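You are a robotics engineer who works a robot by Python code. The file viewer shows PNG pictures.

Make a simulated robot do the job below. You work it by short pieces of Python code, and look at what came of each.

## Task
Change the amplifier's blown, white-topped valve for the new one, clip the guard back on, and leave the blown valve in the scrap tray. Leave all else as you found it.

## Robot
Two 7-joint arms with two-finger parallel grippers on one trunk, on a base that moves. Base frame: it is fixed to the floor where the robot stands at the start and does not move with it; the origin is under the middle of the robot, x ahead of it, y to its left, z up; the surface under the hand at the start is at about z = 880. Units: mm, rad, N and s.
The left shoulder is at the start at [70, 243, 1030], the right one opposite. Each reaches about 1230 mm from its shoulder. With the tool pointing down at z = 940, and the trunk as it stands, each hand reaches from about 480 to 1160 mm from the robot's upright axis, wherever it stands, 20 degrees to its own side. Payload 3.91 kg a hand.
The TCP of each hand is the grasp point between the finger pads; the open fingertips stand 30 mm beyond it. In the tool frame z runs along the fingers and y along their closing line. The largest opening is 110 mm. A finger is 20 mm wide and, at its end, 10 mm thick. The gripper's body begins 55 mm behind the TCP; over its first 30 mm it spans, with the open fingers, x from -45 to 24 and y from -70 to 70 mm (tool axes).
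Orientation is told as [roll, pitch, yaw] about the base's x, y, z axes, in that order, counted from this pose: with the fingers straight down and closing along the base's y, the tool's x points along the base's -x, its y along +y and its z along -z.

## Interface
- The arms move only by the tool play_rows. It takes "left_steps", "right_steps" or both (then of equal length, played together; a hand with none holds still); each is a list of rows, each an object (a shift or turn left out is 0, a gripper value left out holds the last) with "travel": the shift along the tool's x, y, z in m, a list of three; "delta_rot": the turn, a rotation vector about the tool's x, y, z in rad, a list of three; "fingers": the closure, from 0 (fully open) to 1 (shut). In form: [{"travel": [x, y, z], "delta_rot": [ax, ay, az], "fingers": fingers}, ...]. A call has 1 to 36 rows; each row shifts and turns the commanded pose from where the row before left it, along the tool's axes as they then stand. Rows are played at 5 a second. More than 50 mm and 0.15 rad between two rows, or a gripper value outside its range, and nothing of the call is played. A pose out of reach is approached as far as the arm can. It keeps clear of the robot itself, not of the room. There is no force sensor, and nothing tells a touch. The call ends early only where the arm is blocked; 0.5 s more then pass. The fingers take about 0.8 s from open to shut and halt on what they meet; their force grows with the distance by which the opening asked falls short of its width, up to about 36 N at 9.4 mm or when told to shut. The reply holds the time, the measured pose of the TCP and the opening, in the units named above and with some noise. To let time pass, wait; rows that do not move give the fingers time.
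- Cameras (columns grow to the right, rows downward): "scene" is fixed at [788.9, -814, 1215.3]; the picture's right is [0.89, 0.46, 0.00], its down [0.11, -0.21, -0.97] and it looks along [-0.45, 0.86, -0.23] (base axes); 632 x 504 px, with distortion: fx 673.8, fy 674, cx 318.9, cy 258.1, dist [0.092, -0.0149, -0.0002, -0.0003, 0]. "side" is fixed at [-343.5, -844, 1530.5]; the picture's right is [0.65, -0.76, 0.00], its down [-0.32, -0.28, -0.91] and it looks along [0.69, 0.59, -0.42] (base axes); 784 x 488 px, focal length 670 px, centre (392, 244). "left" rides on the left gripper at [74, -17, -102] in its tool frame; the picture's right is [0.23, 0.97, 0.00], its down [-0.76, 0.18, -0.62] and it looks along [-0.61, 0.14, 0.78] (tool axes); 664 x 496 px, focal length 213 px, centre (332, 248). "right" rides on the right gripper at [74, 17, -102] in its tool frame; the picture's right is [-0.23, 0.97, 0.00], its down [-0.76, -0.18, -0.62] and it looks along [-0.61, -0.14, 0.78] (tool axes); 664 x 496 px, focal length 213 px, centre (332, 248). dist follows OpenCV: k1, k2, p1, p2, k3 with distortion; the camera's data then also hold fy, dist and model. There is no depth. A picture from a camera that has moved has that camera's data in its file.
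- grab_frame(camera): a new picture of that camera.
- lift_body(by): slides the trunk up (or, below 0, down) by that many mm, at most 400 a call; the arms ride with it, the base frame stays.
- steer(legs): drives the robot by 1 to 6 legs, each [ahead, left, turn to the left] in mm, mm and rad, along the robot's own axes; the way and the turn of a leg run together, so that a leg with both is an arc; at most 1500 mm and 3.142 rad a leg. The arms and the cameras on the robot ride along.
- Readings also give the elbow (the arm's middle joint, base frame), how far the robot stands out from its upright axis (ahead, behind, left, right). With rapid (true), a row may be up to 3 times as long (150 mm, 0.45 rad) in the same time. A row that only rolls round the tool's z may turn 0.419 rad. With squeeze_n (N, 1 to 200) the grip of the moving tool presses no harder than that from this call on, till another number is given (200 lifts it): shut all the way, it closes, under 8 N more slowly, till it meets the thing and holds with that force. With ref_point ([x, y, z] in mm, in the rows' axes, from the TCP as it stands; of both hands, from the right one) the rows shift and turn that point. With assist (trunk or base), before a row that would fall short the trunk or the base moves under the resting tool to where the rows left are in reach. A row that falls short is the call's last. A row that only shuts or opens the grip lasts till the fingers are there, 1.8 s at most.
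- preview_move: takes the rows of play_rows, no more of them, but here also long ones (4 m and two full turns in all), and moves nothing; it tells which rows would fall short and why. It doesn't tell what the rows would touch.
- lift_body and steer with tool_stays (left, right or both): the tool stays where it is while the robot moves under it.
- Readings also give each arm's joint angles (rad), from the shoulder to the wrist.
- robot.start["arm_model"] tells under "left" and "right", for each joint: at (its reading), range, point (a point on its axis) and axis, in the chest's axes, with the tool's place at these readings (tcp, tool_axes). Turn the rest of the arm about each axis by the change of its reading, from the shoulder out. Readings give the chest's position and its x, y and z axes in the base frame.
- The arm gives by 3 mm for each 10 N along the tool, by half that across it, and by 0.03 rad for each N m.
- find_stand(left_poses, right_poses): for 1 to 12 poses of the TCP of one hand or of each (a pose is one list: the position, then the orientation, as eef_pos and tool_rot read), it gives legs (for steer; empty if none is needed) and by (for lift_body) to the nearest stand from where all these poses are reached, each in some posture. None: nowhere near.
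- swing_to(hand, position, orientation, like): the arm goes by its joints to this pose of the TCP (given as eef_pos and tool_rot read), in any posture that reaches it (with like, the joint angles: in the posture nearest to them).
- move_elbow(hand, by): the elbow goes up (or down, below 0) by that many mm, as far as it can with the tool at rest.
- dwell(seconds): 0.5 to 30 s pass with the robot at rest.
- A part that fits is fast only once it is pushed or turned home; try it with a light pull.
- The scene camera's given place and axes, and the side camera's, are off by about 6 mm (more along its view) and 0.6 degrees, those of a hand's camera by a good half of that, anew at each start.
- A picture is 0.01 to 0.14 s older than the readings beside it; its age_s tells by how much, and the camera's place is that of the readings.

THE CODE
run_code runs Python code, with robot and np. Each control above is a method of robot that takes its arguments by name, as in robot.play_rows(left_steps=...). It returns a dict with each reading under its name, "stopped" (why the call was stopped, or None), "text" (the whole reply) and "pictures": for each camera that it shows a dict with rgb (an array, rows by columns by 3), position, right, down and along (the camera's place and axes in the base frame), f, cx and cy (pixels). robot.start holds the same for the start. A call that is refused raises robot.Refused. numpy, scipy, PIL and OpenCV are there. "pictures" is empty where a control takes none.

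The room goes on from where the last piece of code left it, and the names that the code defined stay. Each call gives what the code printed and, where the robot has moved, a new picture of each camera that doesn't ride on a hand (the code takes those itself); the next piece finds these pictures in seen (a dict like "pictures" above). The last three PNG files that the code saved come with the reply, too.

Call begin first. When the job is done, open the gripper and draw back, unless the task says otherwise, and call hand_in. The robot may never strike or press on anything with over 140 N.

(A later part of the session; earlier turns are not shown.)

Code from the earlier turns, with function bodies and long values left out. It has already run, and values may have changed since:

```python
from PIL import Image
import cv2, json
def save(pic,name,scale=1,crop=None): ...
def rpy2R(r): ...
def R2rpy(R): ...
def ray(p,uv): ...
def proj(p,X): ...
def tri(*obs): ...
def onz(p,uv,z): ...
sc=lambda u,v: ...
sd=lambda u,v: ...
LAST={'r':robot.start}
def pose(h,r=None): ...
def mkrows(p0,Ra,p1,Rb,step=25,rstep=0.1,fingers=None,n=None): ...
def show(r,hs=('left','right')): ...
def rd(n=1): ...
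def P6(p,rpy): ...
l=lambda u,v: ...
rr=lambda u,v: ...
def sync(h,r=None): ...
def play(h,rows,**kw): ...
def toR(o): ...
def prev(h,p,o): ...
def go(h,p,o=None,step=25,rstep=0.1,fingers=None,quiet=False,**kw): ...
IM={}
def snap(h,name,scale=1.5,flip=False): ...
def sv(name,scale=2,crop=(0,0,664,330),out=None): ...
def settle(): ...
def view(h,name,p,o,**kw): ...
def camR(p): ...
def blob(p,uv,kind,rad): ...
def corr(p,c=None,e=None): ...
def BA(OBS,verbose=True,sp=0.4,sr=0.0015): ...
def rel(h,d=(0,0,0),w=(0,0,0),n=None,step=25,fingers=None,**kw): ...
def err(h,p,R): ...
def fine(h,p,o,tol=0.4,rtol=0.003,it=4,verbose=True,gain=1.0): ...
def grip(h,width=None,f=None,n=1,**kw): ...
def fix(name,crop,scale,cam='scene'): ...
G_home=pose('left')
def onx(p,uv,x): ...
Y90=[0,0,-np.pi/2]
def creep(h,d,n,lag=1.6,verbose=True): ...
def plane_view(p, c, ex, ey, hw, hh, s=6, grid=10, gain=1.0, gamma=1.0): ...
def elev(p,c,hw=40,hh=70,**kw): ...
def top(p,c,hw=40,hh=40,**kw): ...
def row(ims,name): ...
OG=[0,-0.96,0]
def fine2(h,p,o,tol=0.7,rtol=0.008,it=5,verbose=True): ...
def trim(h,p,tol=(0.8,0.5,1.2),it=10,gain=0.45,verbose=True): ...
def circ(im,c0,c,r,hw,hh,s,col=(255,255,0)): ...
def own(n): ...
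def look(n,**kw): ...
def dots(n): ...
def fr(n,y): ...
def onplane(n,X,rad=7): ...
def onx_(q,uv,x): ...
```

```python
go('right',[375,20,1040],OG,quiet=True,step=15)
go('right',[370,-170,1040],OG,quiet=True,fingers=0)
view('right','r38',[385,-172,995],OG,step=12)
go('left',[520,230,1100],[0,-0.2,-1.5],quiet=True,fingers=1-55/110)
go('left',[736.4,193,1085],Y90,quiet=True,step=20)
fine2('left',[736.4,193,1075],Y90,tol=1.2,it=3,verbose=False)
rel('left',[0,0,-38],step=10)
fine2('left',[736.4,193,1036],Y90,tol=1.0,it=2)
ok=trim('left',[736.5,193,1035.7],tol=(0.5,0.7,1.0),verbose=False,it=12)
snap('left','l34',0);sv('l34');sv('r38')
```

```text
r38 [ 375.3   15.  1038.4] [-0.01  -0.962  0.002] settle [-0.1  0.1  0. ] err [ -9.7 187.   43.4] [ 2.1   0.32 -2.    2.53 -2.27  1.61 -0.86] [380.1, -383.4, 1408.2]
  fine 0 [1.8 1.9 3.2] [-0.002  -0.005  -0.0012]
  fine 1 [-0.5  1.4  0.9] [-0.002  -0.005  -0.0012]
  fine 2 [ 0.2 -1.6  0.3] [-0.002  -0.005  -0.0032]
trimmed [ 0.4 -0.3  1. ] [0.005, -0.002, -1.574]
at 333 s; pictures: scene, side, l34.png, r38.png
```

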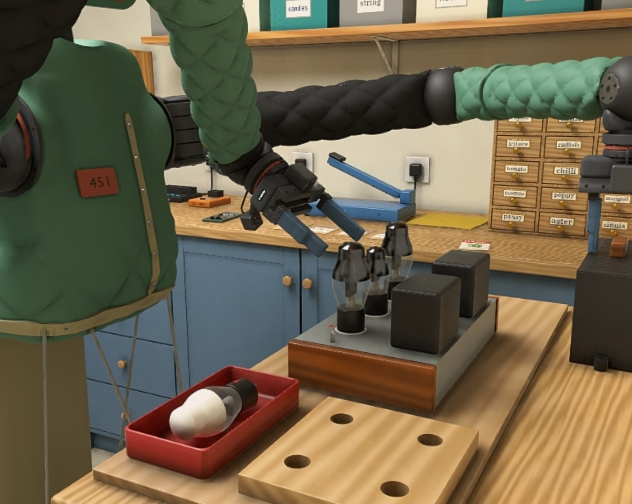

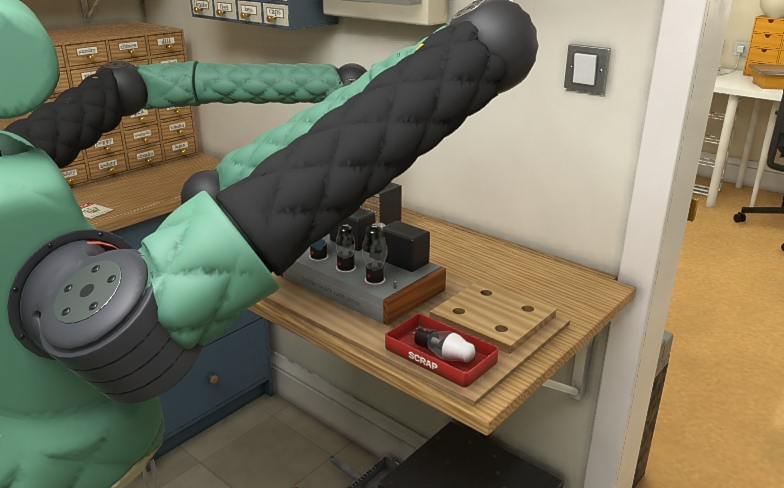

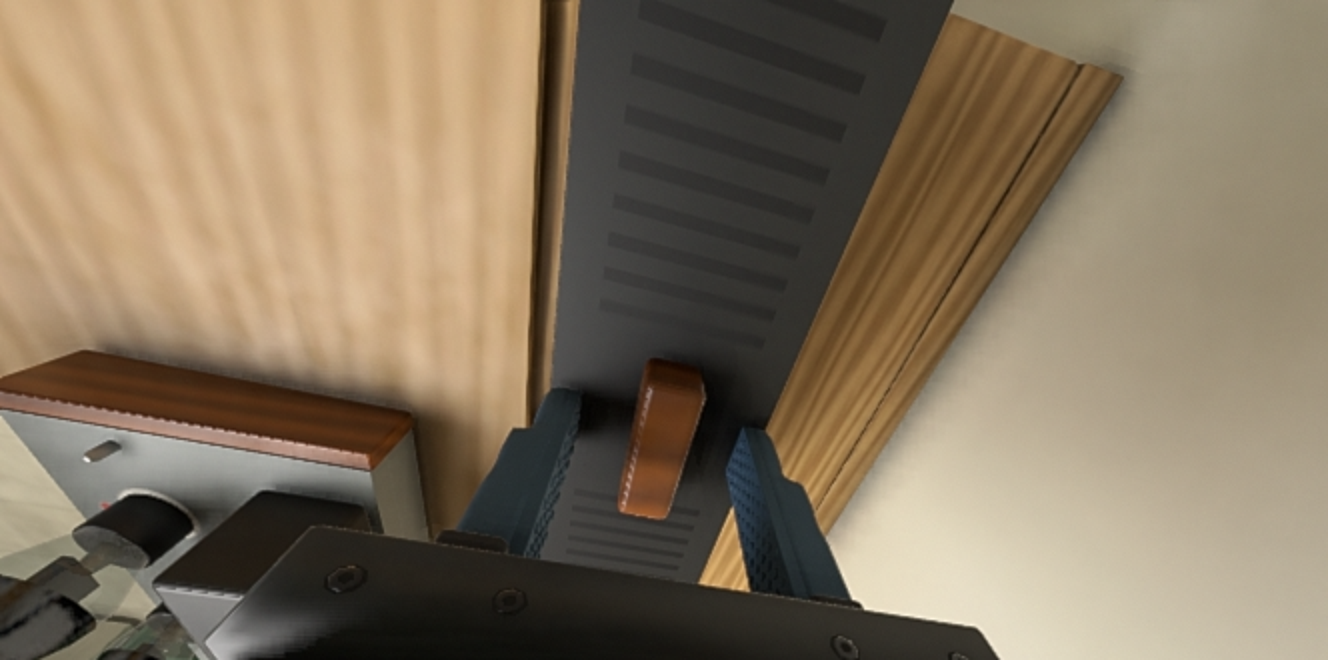

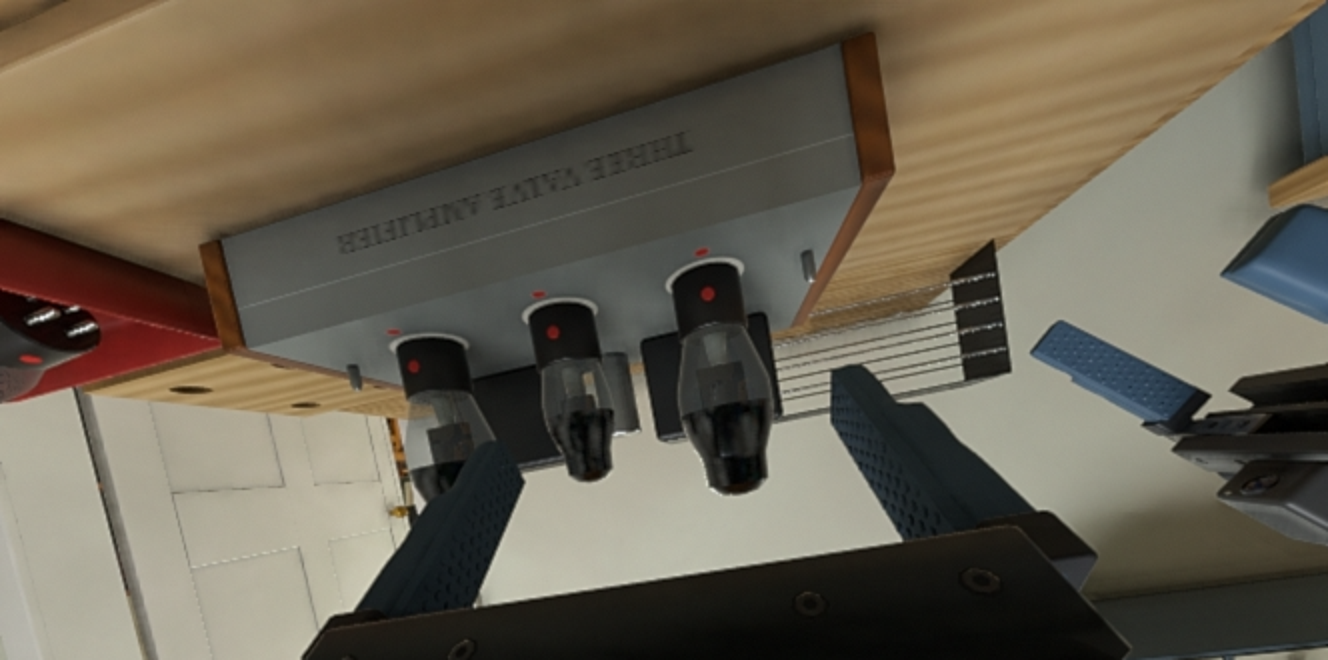

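```python
go('right',[400,15,1110],[0,-0.6,0],step=15)
go('right',[440,-200,1160],[0,-0.1,0.2])
print(prev('right',[430,-245,1000],[0,-0.7,0.75]))
go('right',[430,-250,1100],[0,-0.4,0.6])
view('right','r39',[430,-245,1000],[0,-0.7,0.75],step=15)
sv('r39');print(pose('left')[0])
```

```text
right at [ 397.1   15.6 1109.5] [ 0.004 -0.603  0.   ] err [-2.9  0.6 -0.5] [ 0.003 -0.003  0.002] w 109.9 q [ 2.17  0.48 -1.83  2.39 -1.78  1.39 -1.21] elb [336.3, -457.7, 1430.0]
right at [ 442.  -200.8 1161.1] [ 0.001 -0.096  0.201] err [ 2.  -0.8  1.1] [0.    0.004 0.001] w 109.9 q [ 2.19  0.95 -1.82  2.21 -1.23  1.51 -2.12] elb [209.2, -659.3, 1342.0]
every row is in reach
right at [ 430.7 -252.  1097.7] [ 0.002 -0.406  0.593] err [ 0.7 -2.  -2.3] [ 0.005 -0.004 -0.006] w 109.9 q [ 2.08  1.2  -1.82  2.38 -1.52  1.25 -2.55] elb [125.5, -737.6, 1254.5]
r39 [ 429.7 -243.6 1001.6] [ 0.005 -0.696  0.747] settle [ 0.2 -0.1  0.4] err [-0.3  1.4  1.6] [ 1.87  1.32 -1.9   2.46 -1.87  0.85 -2.63] [82.4, -759.3, 1193.1]
[ 735.4  191.2 1035.6]
at 343 s; pictures: scene, side, r39.png
```

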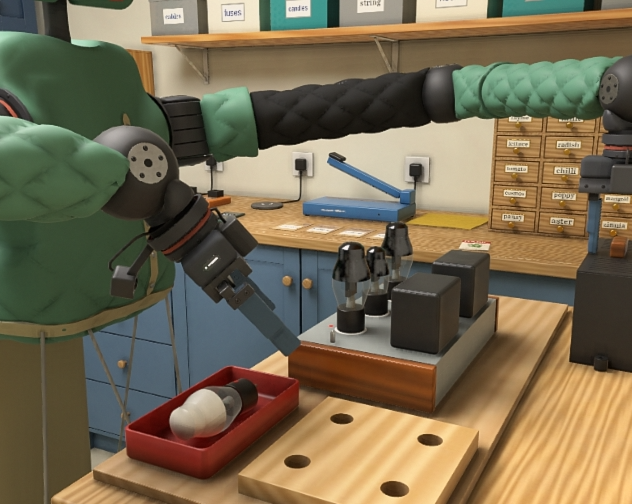

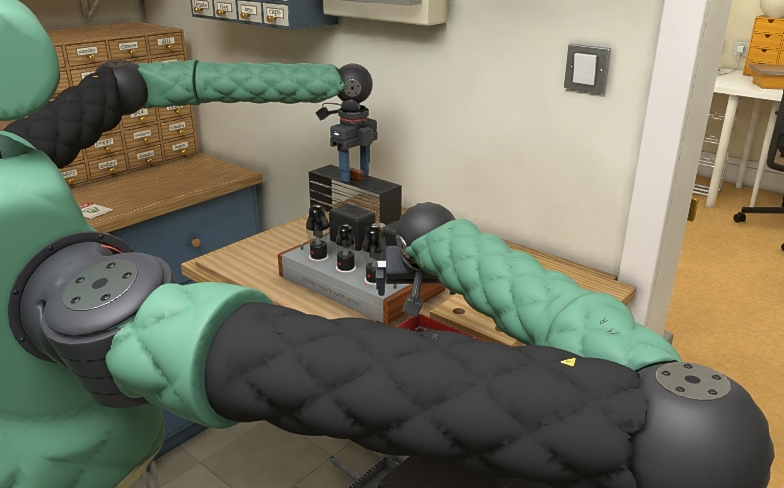

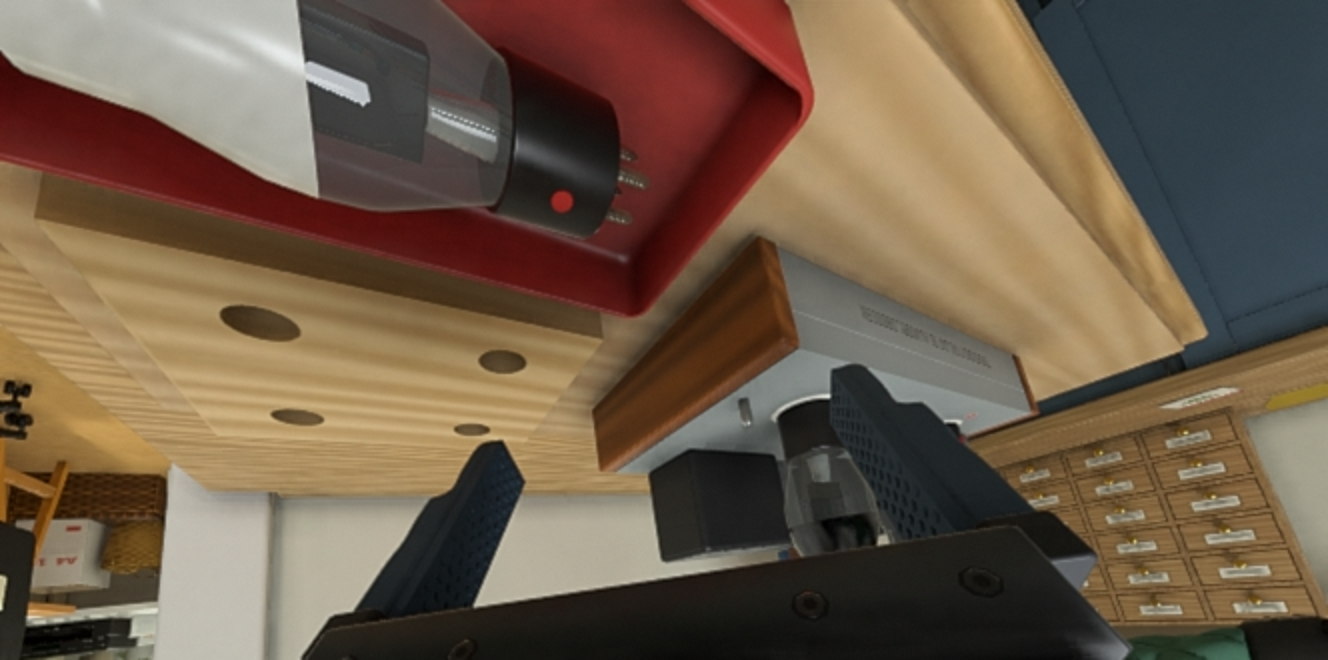

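```python
ok=trim('left',[736.3,193,1035.7],tol=(0.5,0.6,1.0),verbose=False,it=14)
grip('left',f=1.0,n=2);settle();print(pose('left')[0],R2rpy(pose('left')[1]))
rel('left',[0,0,15],step=5);settle();snap('left','l35',0)
def cmp(a,b,box):
    A=cv2.cvtColor(IM[a]['rgb'],cv2.COLOR_RGB2GRAY).astype(np.float32);B=cv2.cvtColor(IM[b]['rgb'],cv2.COLOR_RGB2GRAY).astype(np.float32)
    x0,y0,x1,y1=box
    hp=lambda I:(I-cv2.GaussianBlur(I,(0,0),4))/cv2.GaussianBlur(I,(0,0),4)
    A=hp(A)[y0:y1,x0:x1];B=hp(B)[y0:y1,x0:x1]
    w=np.eye(2,3,dtype=np.float32)
    cc,w=cv2.findTransformECC(A,B,w,cv2.MOTION_TRANSLATION,(3,100,1e-5),None,3)
    return round(cc,2),w[:,2].round(2)
for ref in ['l8','l9','l11']:
    print(ref,cmp(ref,'l35',(310,5,440,70)),cmp(ref,'l35',(295,100,395,175)))
row([Image.fromarray(IM[n]['rgb']).crop((240,0,500,300)).resize((650,750),Image.BICUBIC) for n in ['l9','l35']],'b')
```

```text
trimmed [-0.1 -0.3  0. ] [0.005, 0.0, -1.574]
left width 17.5 [ 736.1  192.5 1035.7]
[ 736.1  192.8 1035.7] [ 1.000e-03  4.000e-03 -1.572e+00]
l8 (0.95, array([-0.25, -2.77], dtype=float32)) (0.92, array([ 0.31, -2.41], dtype=float32))
l9 (0.95, array([-0.1 , -2.78], dtype=float32)) (0.92, array([ 0.31, -2.42], dtype=float32))
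l11 (0.96, array([-0.05, -2.78], dtype=float32)) (0.97, array([ 0.24, -2.44], dtype=float32))
at 349 s; pictures: scene, side, b.png
```

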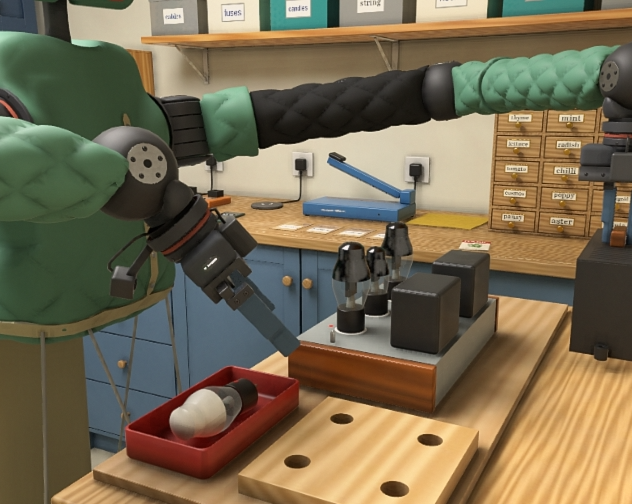

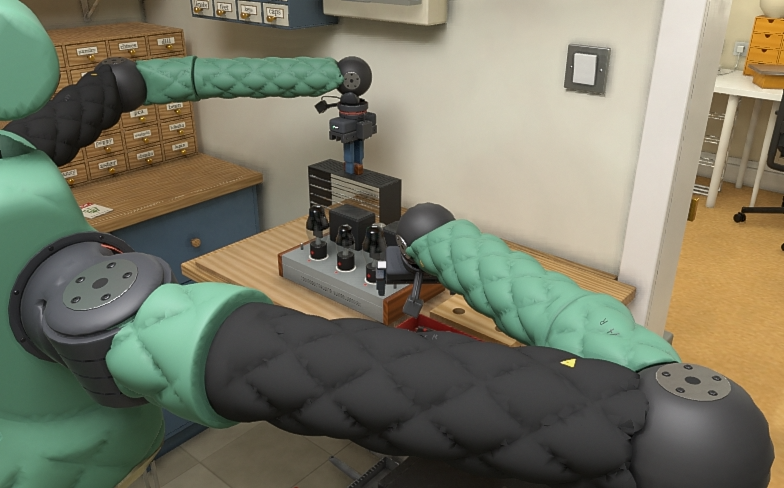

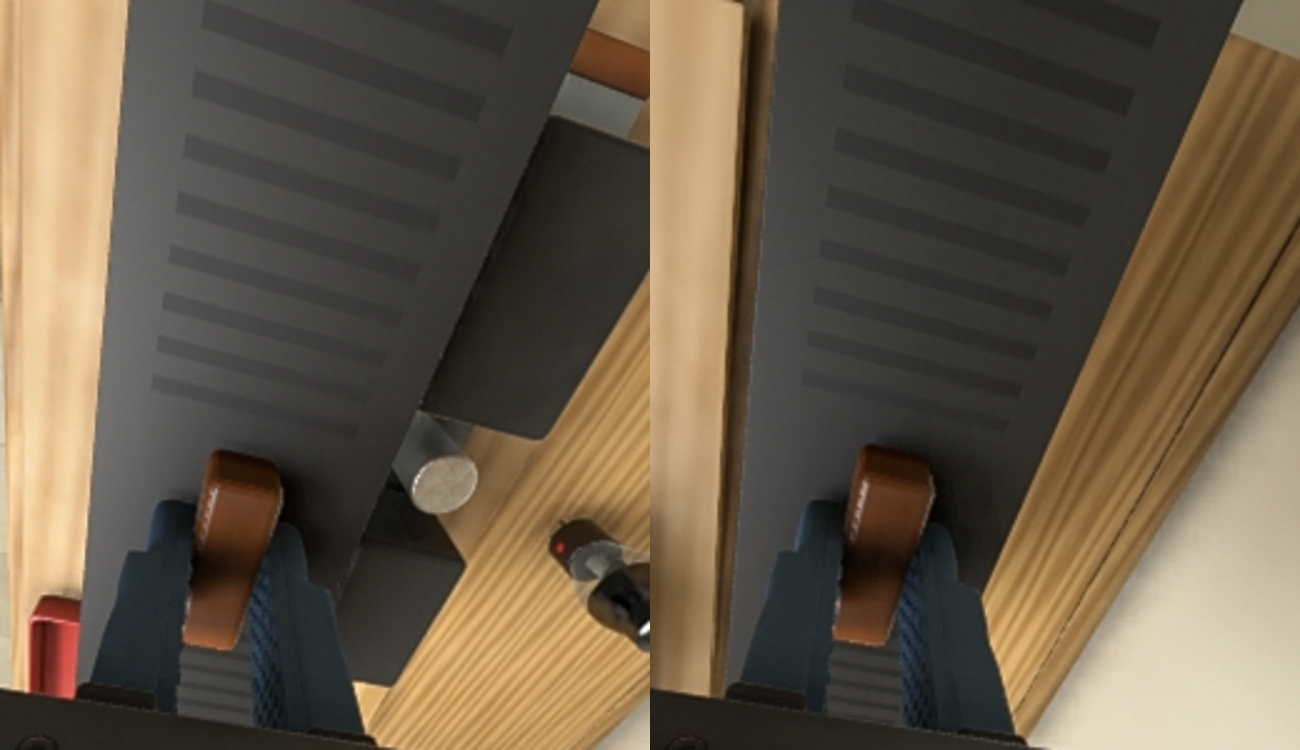

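```python
OGD=[0.001,0.003,-1.571]
go('left',[735,255,1072],OGD,step=15,quiet=True)
go('left',[540,272,1078],OGD,step=20,quiet=True)
go('left',[520,272,1248],OGD,step=20,quiet=True)
go('left',[470,-37,1248],OGD,step=20)
fine2('left',[469.9,-37.3,1245],OGD,tol=1.2,it=3)
fix('a',(280,80,520,400),3);snap('right','r40',0);sv('r40')
```

```text
left at [ 472.9  -38.2 1249.7] [ 1.00e-03  6.00e-03 -1.57e+00] err [ 2.9 -1.2  1.7] [0.003 0.    0.001] w 17.5 q [ 2.04  0.47 -1.54  1.89  2.04 -1.67 -0.12] elb [364.1, 454.4, 1380.3]
  fine 0 [ 2.6 -1.3  4.8] [ 0.001 -0.002 -0.001]
  fine 1 [0.7 1.  1.3] [ 0.001 -0.002 -0.001]
  fine 2 [0.8 1.  1.2] [ 0.001 -0.    -0.001]
  fine 3 [-1.1 -1.1  1.2] [ 0.001 -0.    -0.001]
at 363 s; pictures: scene, side, a.png, r40.png
```

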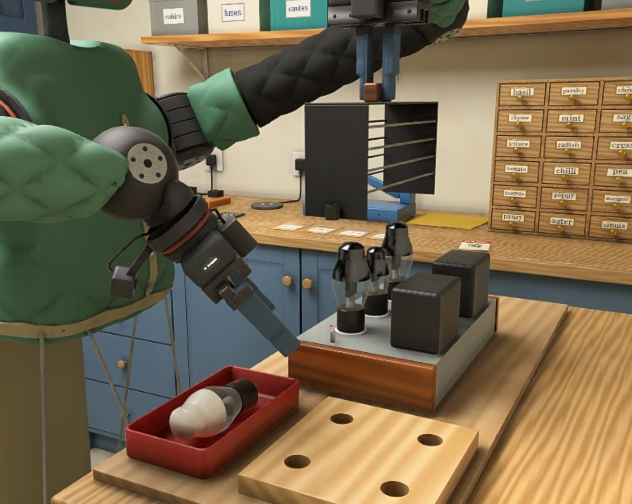

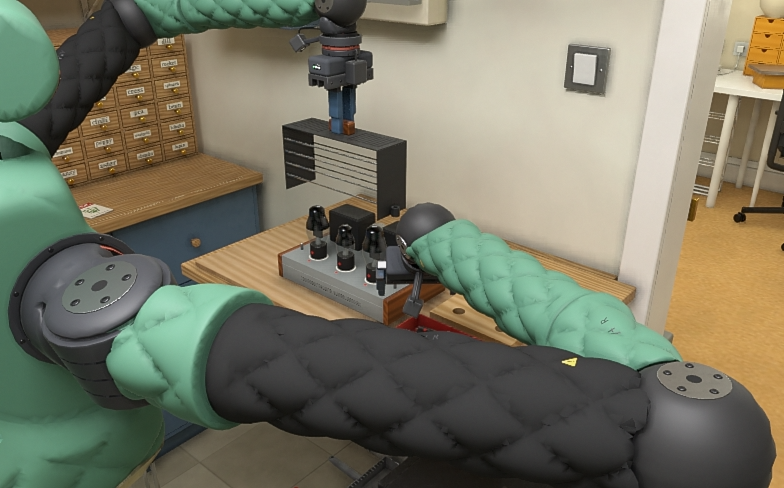

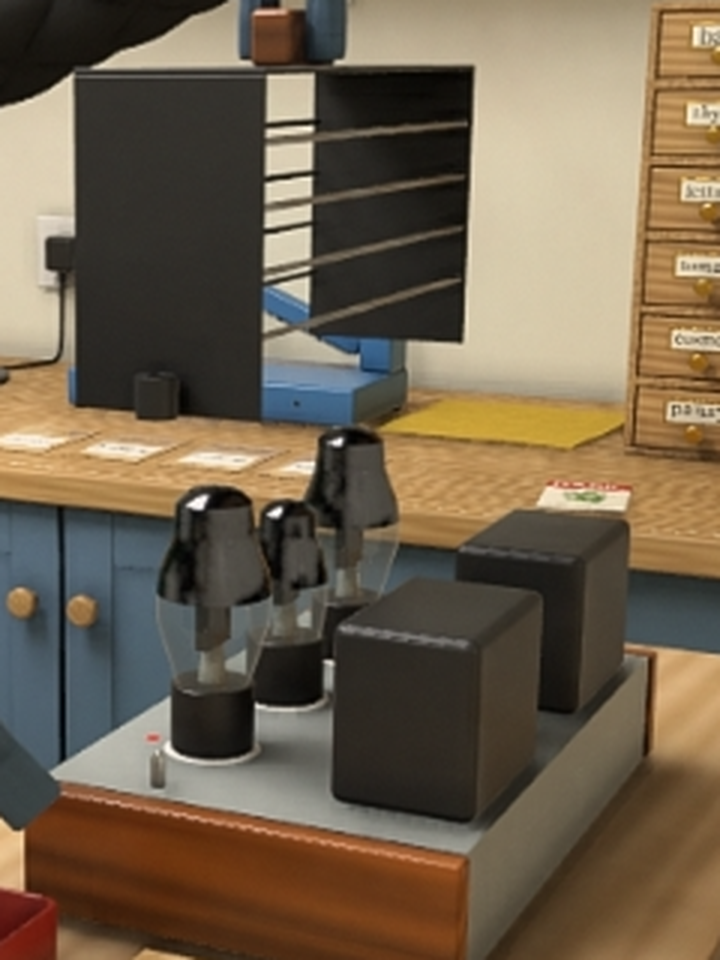

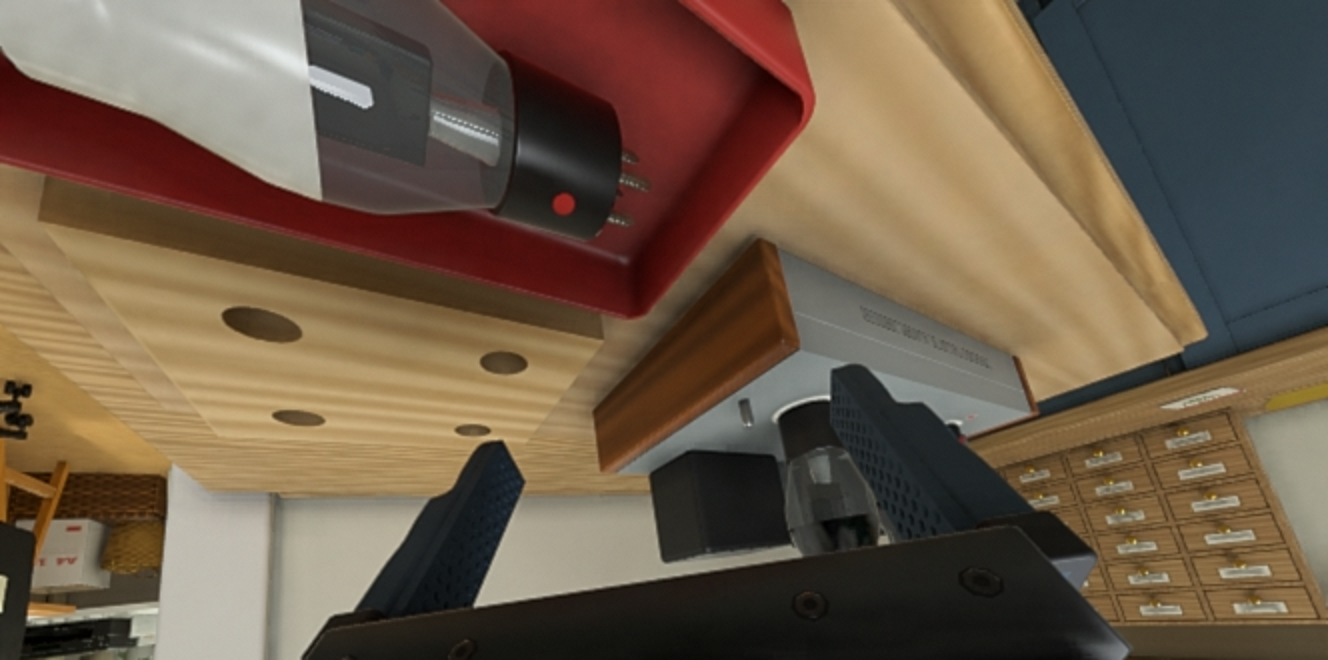

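```python
rel('left',[0.5,0.5,-60],step=10);print(pose('left')[0])
trim('left',[469.9,-37.3,1186],tol=(1.5,1.5,3),verbose=False,it=3)
rel('left',[0,0,-60],step=10);print(pose('left')[0])
fine2('left',[469.9,-37.3,1123],OGD,tol=1.5,rtol=0.007,it=2)
trim('left',[469.9,-37.3,1123],tol=(0.6,0.6,1.5),verbose=False,it=10)
def posts(tag):
    snap('right','rp'+tag,0);snap('left','lp'+tag,0);IM['sp'+tag]=dict(robot.grab_frame(camera='scene')['pictures']['scene'],hand='scene');IM['dp'+tag]=dict(robot.grab_frame(camera='side')['pictures']['side'],hand='side')
    row([elev(IM[n+tag],[470.6,-159.5,965],hw=22,hh=28,s=10,grid=4,gamma=0.6) for n in ['rp','sp']]+[elev(IM['dp'+tag],[470.6,90,965],hw=22,hh=28,s=10,grid=4,gamma=0.6)],'a')
posts('1')
dz=pose('left')[0][2]-G_home[0][2]
row([plane_view(IM['l7'],[470.6,10,1070],[1,0,0],[0,1,0],45,60,s=7,grid=10,gamma=0.6),plane_view(IM['lp1'],[470.6,10,1070+dz],[1,0,0],[0,1,0],45,60,s=7,grid=10,gamma=0.6)],'b')
```

```text
[ 470.3  -37.5 1184.1]
trimmed [ 0.3 -0.3 -1.6] [0.001, 0.004, -1.572]
[ 470.4  -36.2 1125.2]
  fine 0 [0.8 1.2 2.2] [ 0.001 -0.    -0.001]
  fine 1 [-1.  -0.9  2.5] [ 0.001 -0.    -0.001]
  fine 2 [-0.1 -1.2 -0.1] [ 0.001 -0.002 -0.001]
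trimmed [ 0.3 -0.3  0.8] [0.001, 0.004, -1.572]
at 371 s; pictures: scene, side, a.png, b.png
```

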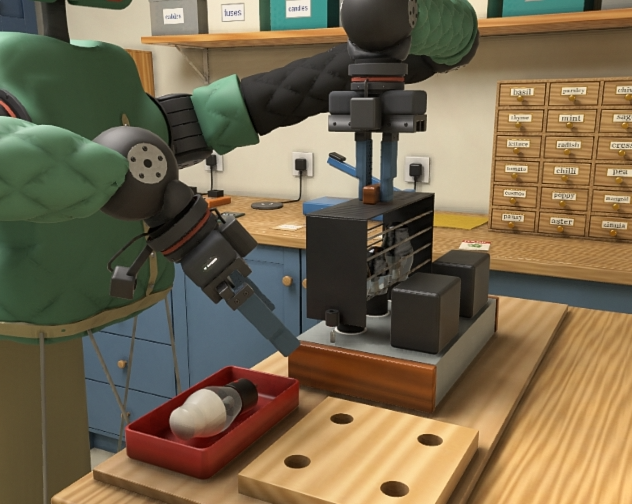

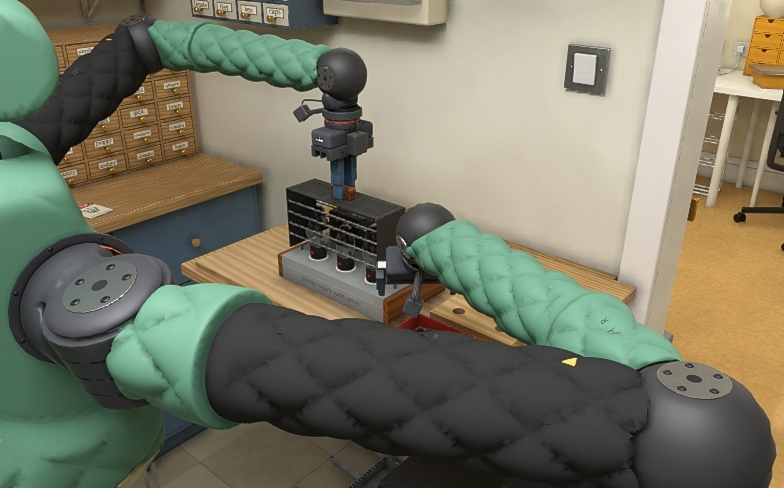

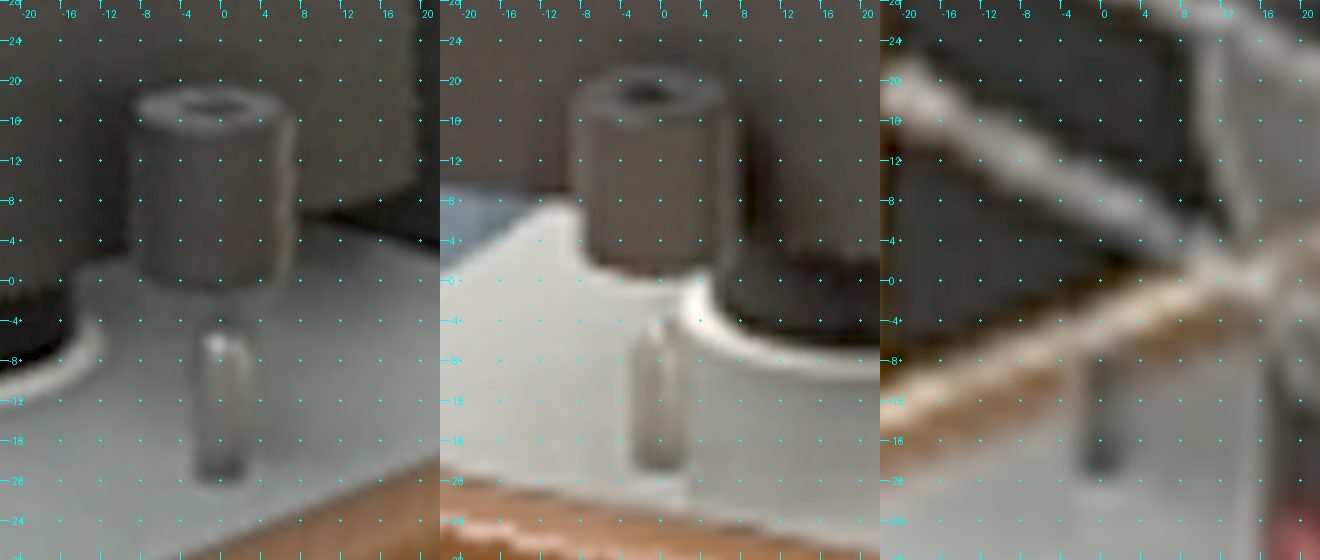

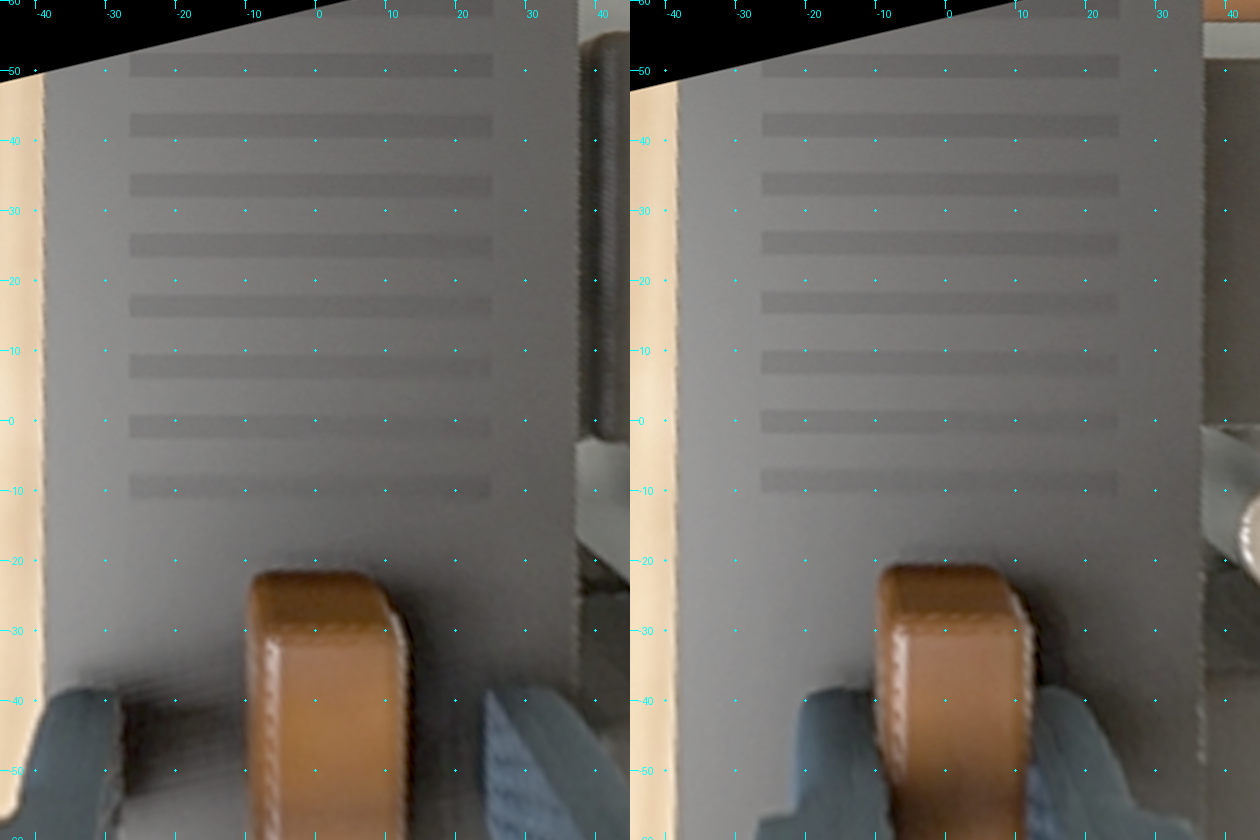

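```python
ok=trim('left',[470.9,-37.5,1121],tol=(0.5,0.6,1.3),verbose=False,it=14)
creep('left',[0,0,-2],12,lag=4.0);settle();print(pose('left')[0])
posts('2')
```

```text
trimmed [-0.4  0.1  0. ] [0.003, 0.004, -1.572]
[ 469.5  -38.7 1119.3] [0.001, 0.004, -1.572] 17.5 short 0.3
[ 470.8  -38.4 1116. ] [0.001, 0.004, -1.572] 17.5 short -1.0
[ 468.6  -37.8 1114.9] [0.003, 0.004, -1.57] 17.5 short -0.1
[ 470.9  -36.9 1113.6] [0.001, 0.004, -1.57] 17.5 short 0.6
[ 470.2  -36.5 1111.5] [0.003, 0.001, -1.571] 17.5 short 0.5
[ 469.7  -35.8 1109.8] [0.001, 0.003, -1.569] 17.5 short 0.8
[ 468.8  -36.8 1107.6] [-0.001, 0.005, -1.569] 17.5 short 0.6
[ 470.2  -36.4 1104.9] [0.001, 0.002, -1.569] 17.5 short -0.1
[ 471.3  -36.6 1102.5] [-0.004, 0.003, -1.57] 17.5 short -0.5
[ 471.3  -36.6 1102.5] [-0.004, 0.003, -1.57] 17.5 short 1.5
[ 471.3  -36.6 1102.5] [-0.004, 0.003, -1.57] 17.5 short 3.5
[ 471.3  -36.6 1102.5] [-0.002, 0.003, -1.57] 17.5 short 5.5
[ 471.3  -36.6 1102.5]
at 379 s; pictures: scene, side, a.png
```

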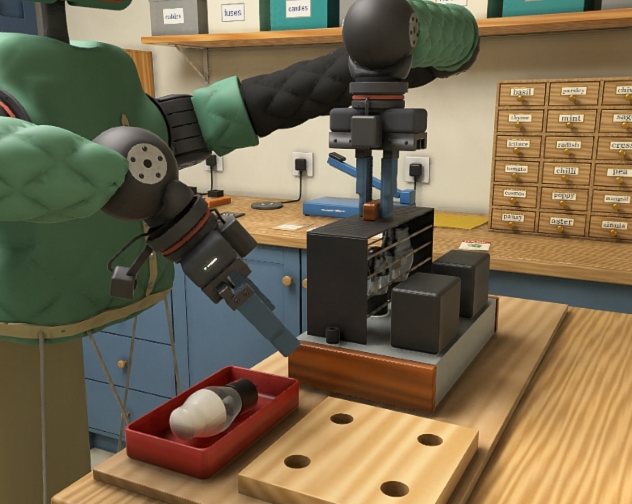

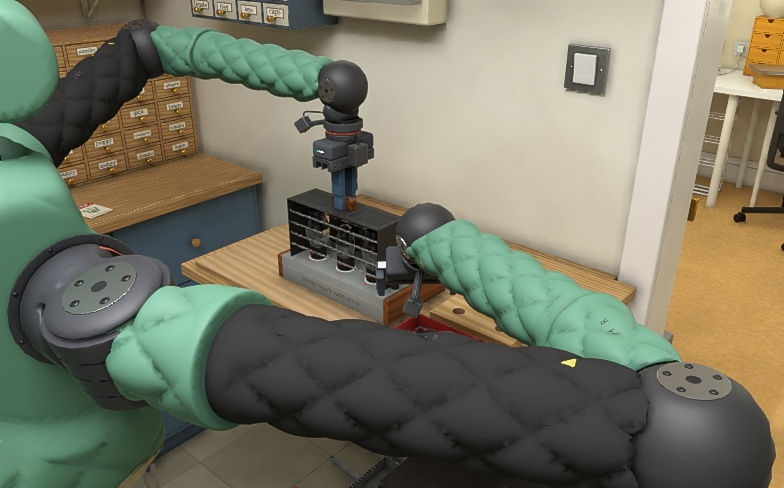

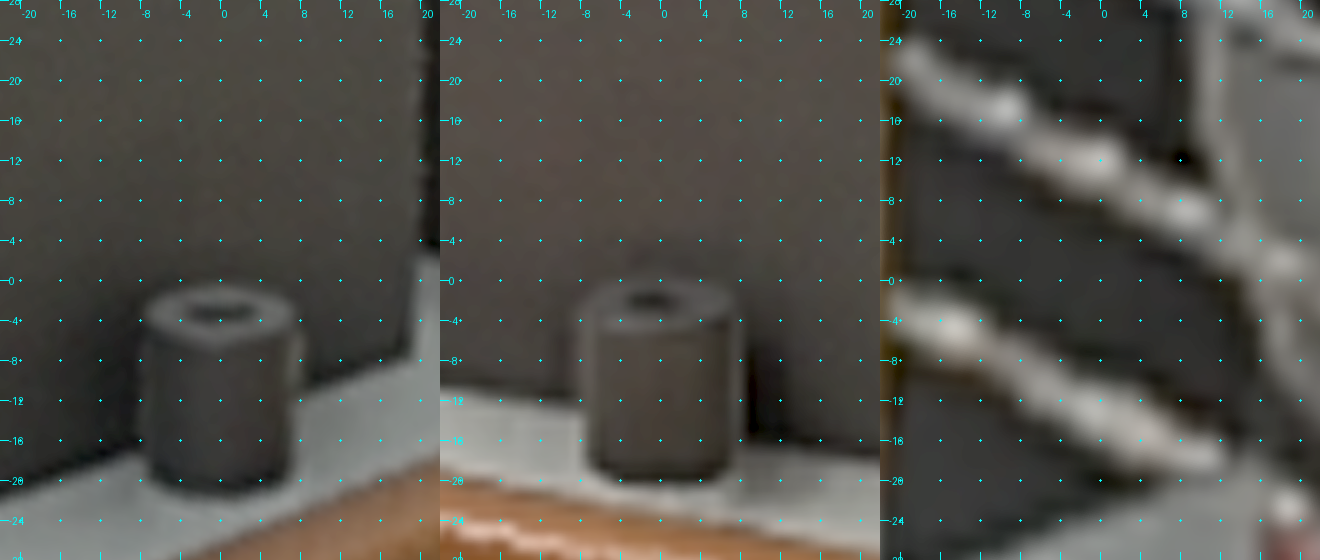

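```python
creep('left',[0,0,-2],2,lag=6);settle();print(pose('left')[0])
rel('left',[0,0,4.5],n=2);rel('left',[0,0,3],n=2);print(pose('left')[0])
grip('left',width=55,n=2);settle()
snap('left','l36',0)
rel('left',[0,0,50],step=12);settle()
IM['sc6']=dict(robot.grab_frame(camera='scene')['pictures']['scene'],hand='scene');IM['sd6']=dict(robot.grab_frame(camera='side')['pictures']['side'],hand='side')
for nm,box in {'sleeve':(318,318,350,350),'top near':(300,226,375,246),'top far':(405,200,440,222),'handle':(358,195,394,225),'chassis':(400,350,450,415)}.items():
    try: print(nm,cmp('sc0','sc6',box))
    except Exception as e: print(nm,'?')
for nm,box in {'left top':(282,184,325,205),'left bottom':(280,235,310,262)}.items():
    try: print(nm,cmp('sd0','sd6',box))
    except Exception as e: print(nm,'?')
row([Image.fromarray(IM[n]['rgb']).crop((295,190,445,365)).resize((675,787),Image.BICUBIC) for n in ['sc0','sc6']],'a')
```

```text
[ 471.3  -36.6 1102.5] [-0.002, 0.003, -1.57] 17.5 short 2.0
[ 471.3  -36.6 1102.5] [-0.002, 0.003, -1.57] 17.5 short 4.0
[ 471.3  -36.6 1102.5]
[ 471.3  -36.6 1102.5]
left width 54.5 [ 470.1  -36.9 1100.9]
sleeve (0.99, array([ 0.09, -0.02], dtype=float32))
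top near (0.99, array([0.11, 0.05], dtype=float32))
top far (1.0, array([0.05, 0.07], dtype=float32))
handle (0.84, array([ 0.01, -0.08], dtype=float32))
chassis (1.0, array([ 0.02, -0.01], dtype=float32))
left top (0.99, array([-0.04, -0.01], dtype=float32))
left bottom (0.99, array([-0.05, -0.03], dtype=float32))
at 385 s; pictures: scene, side, a.png
```

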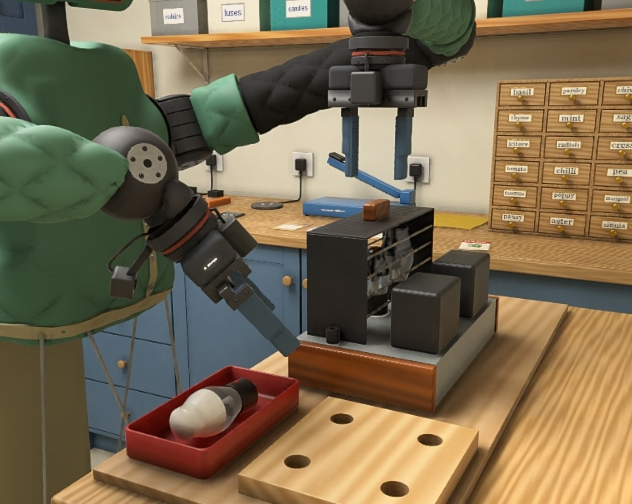

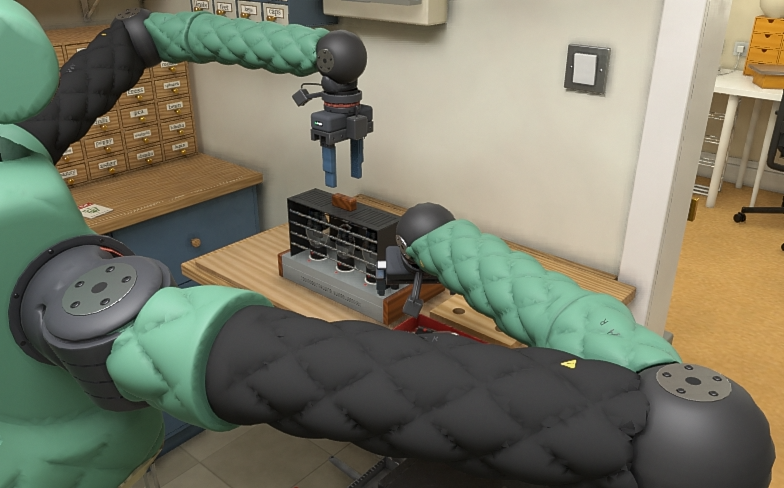

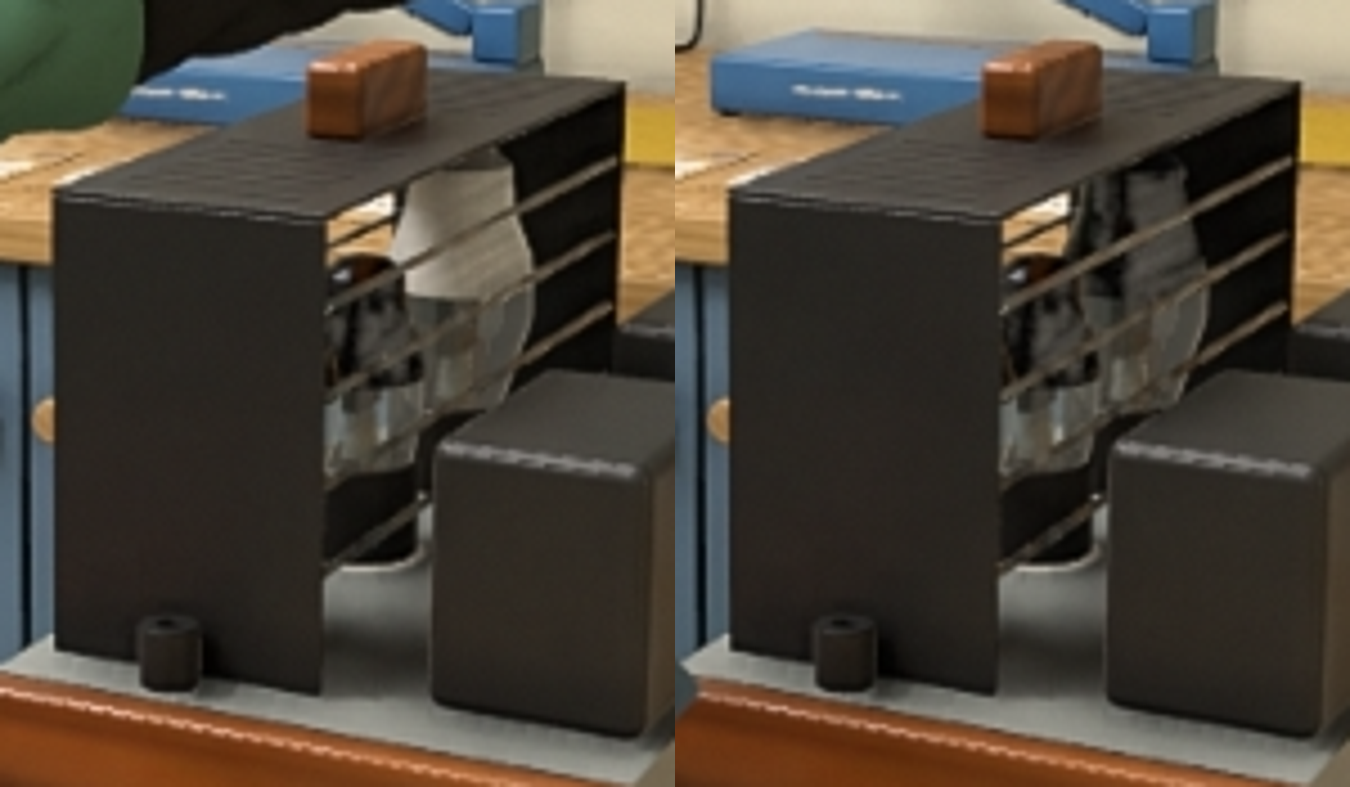

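```python
go('left',[470,120,1150],Y90,quiet=True,fingers=0)
view('left','l37',[480,140,1060],[0,-0.1,-1.571])
sv('l37')
go('left',[490,300,1200],[0,0,-0.8],quiet=True)
go('right',[430,-270,1120],[0,-0.4,0.5],quiet=True,step=15)
go('right',[490,-330,1220],[0,0,0.1],quiet=True,fingers=0)
robot.dwell(seconds=2);r=settle();show(r)
snap('right','r41',0);sv('r41')
IM['sc7']=dict(robot.grab_frame(camera='scene')['pictures']['scene'],hand='scene')
for nm,box in {'tray':(120,420,215,485),'block':(330,420,480,500),'guard':(300,226,375,246),'chassis':(400,350,450,415)}.items(): print(nm,cmp('sc0','sc7',box))
```

```text
l37 [ 479.2  141.1 1060.3] [ 0.002 -0.099 -1.572] settle [-0.4 -0.4  0.5] err [-0.8  1.1  0.3] [ 1.83  0.86 -1.66  2.15  1.79 -1.47 -0.3 ] [288.3, 632.3, 1247.1]
left [ 494.5  300.2 1201.9] [-0.001 -0.002 -0.796] w 110.1 elb [191.4, 693.4, 1291.0] q [ 2.06  1.05 -1.67  2.02  1.93 -1.75  0.2 ]
right [ 490.4 -331.2 1220.6] [0.005 0.001 0.102] w 109.9 elb [156.1, -701.6, 1323.2] q [ 2.22  1.07 -1.83  2.   -1.16  1.73 -2.32]
t 397.4 stopped None base [-148.7, 5.9, -0.003] chest [-139.6, 0.1, 1149.8]
tray (0.76, array([0.49, 0.18], dtype=float32))
block (1.0, array([ 0.04, -0.03], dtype=float32))
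guard (0.99, array([0.11, 0.04], dtype=float32))
chassis (1.0, array([ 0.01, -0.  ], dtype=float32))
at 397 s; pictures: scene, side, l37.png, r41.png
```

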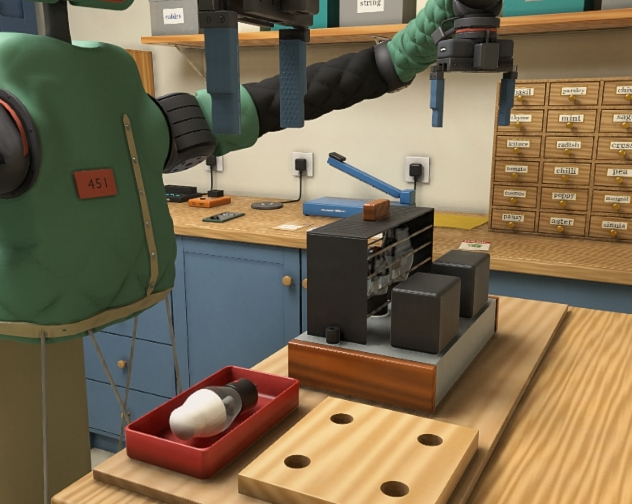

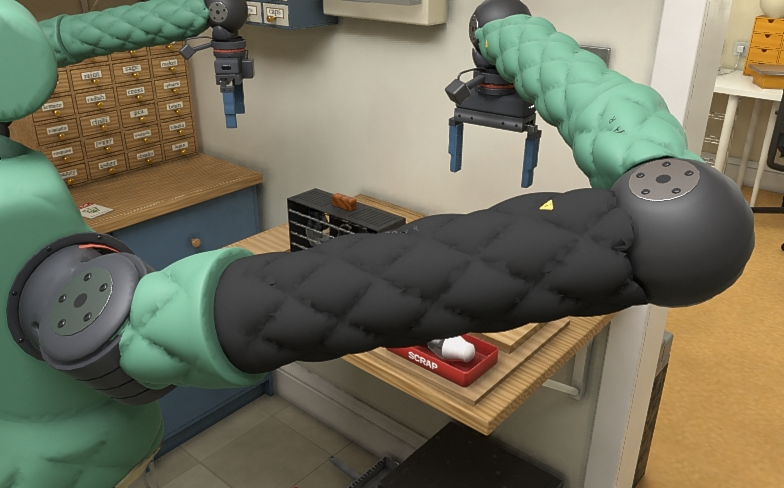

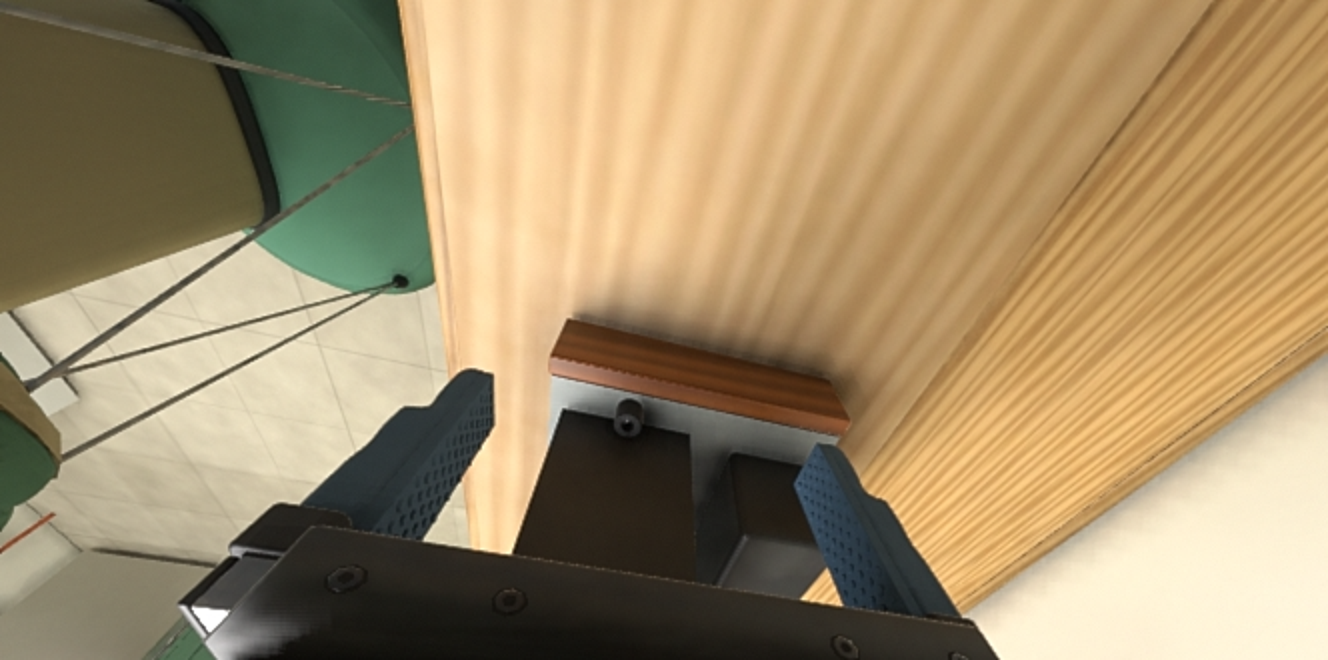

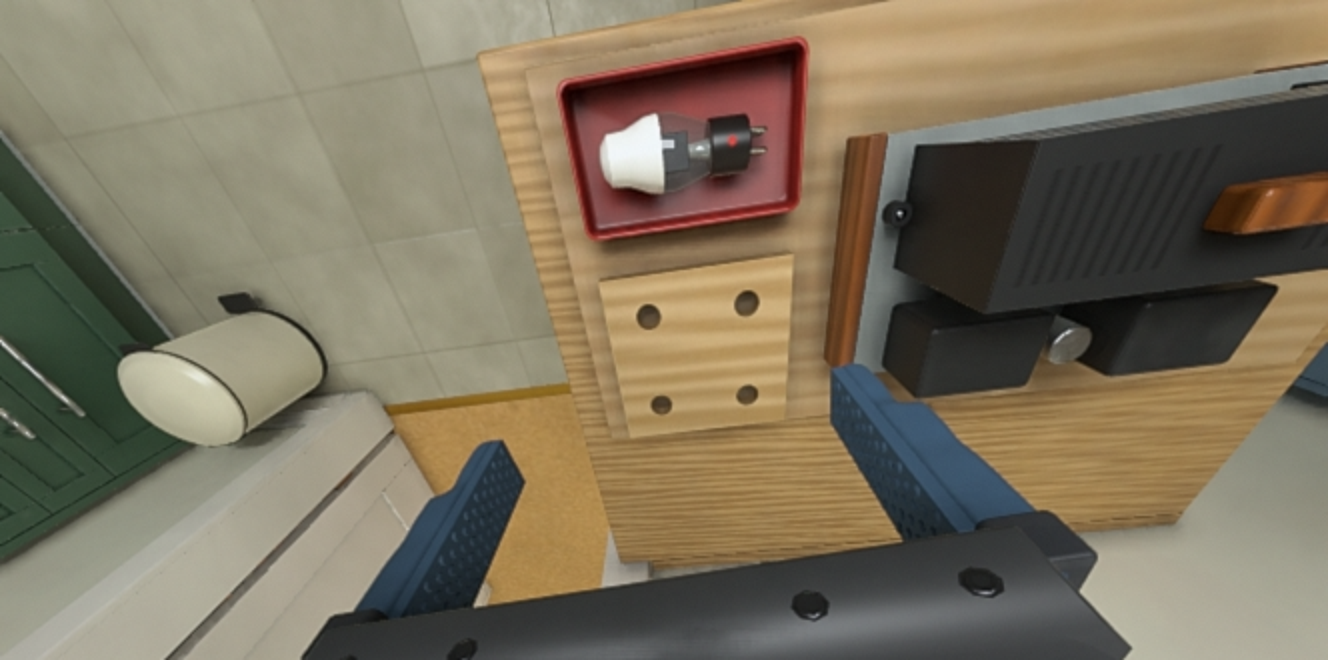

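Request:
hand_in()

```text
Handed in.
```

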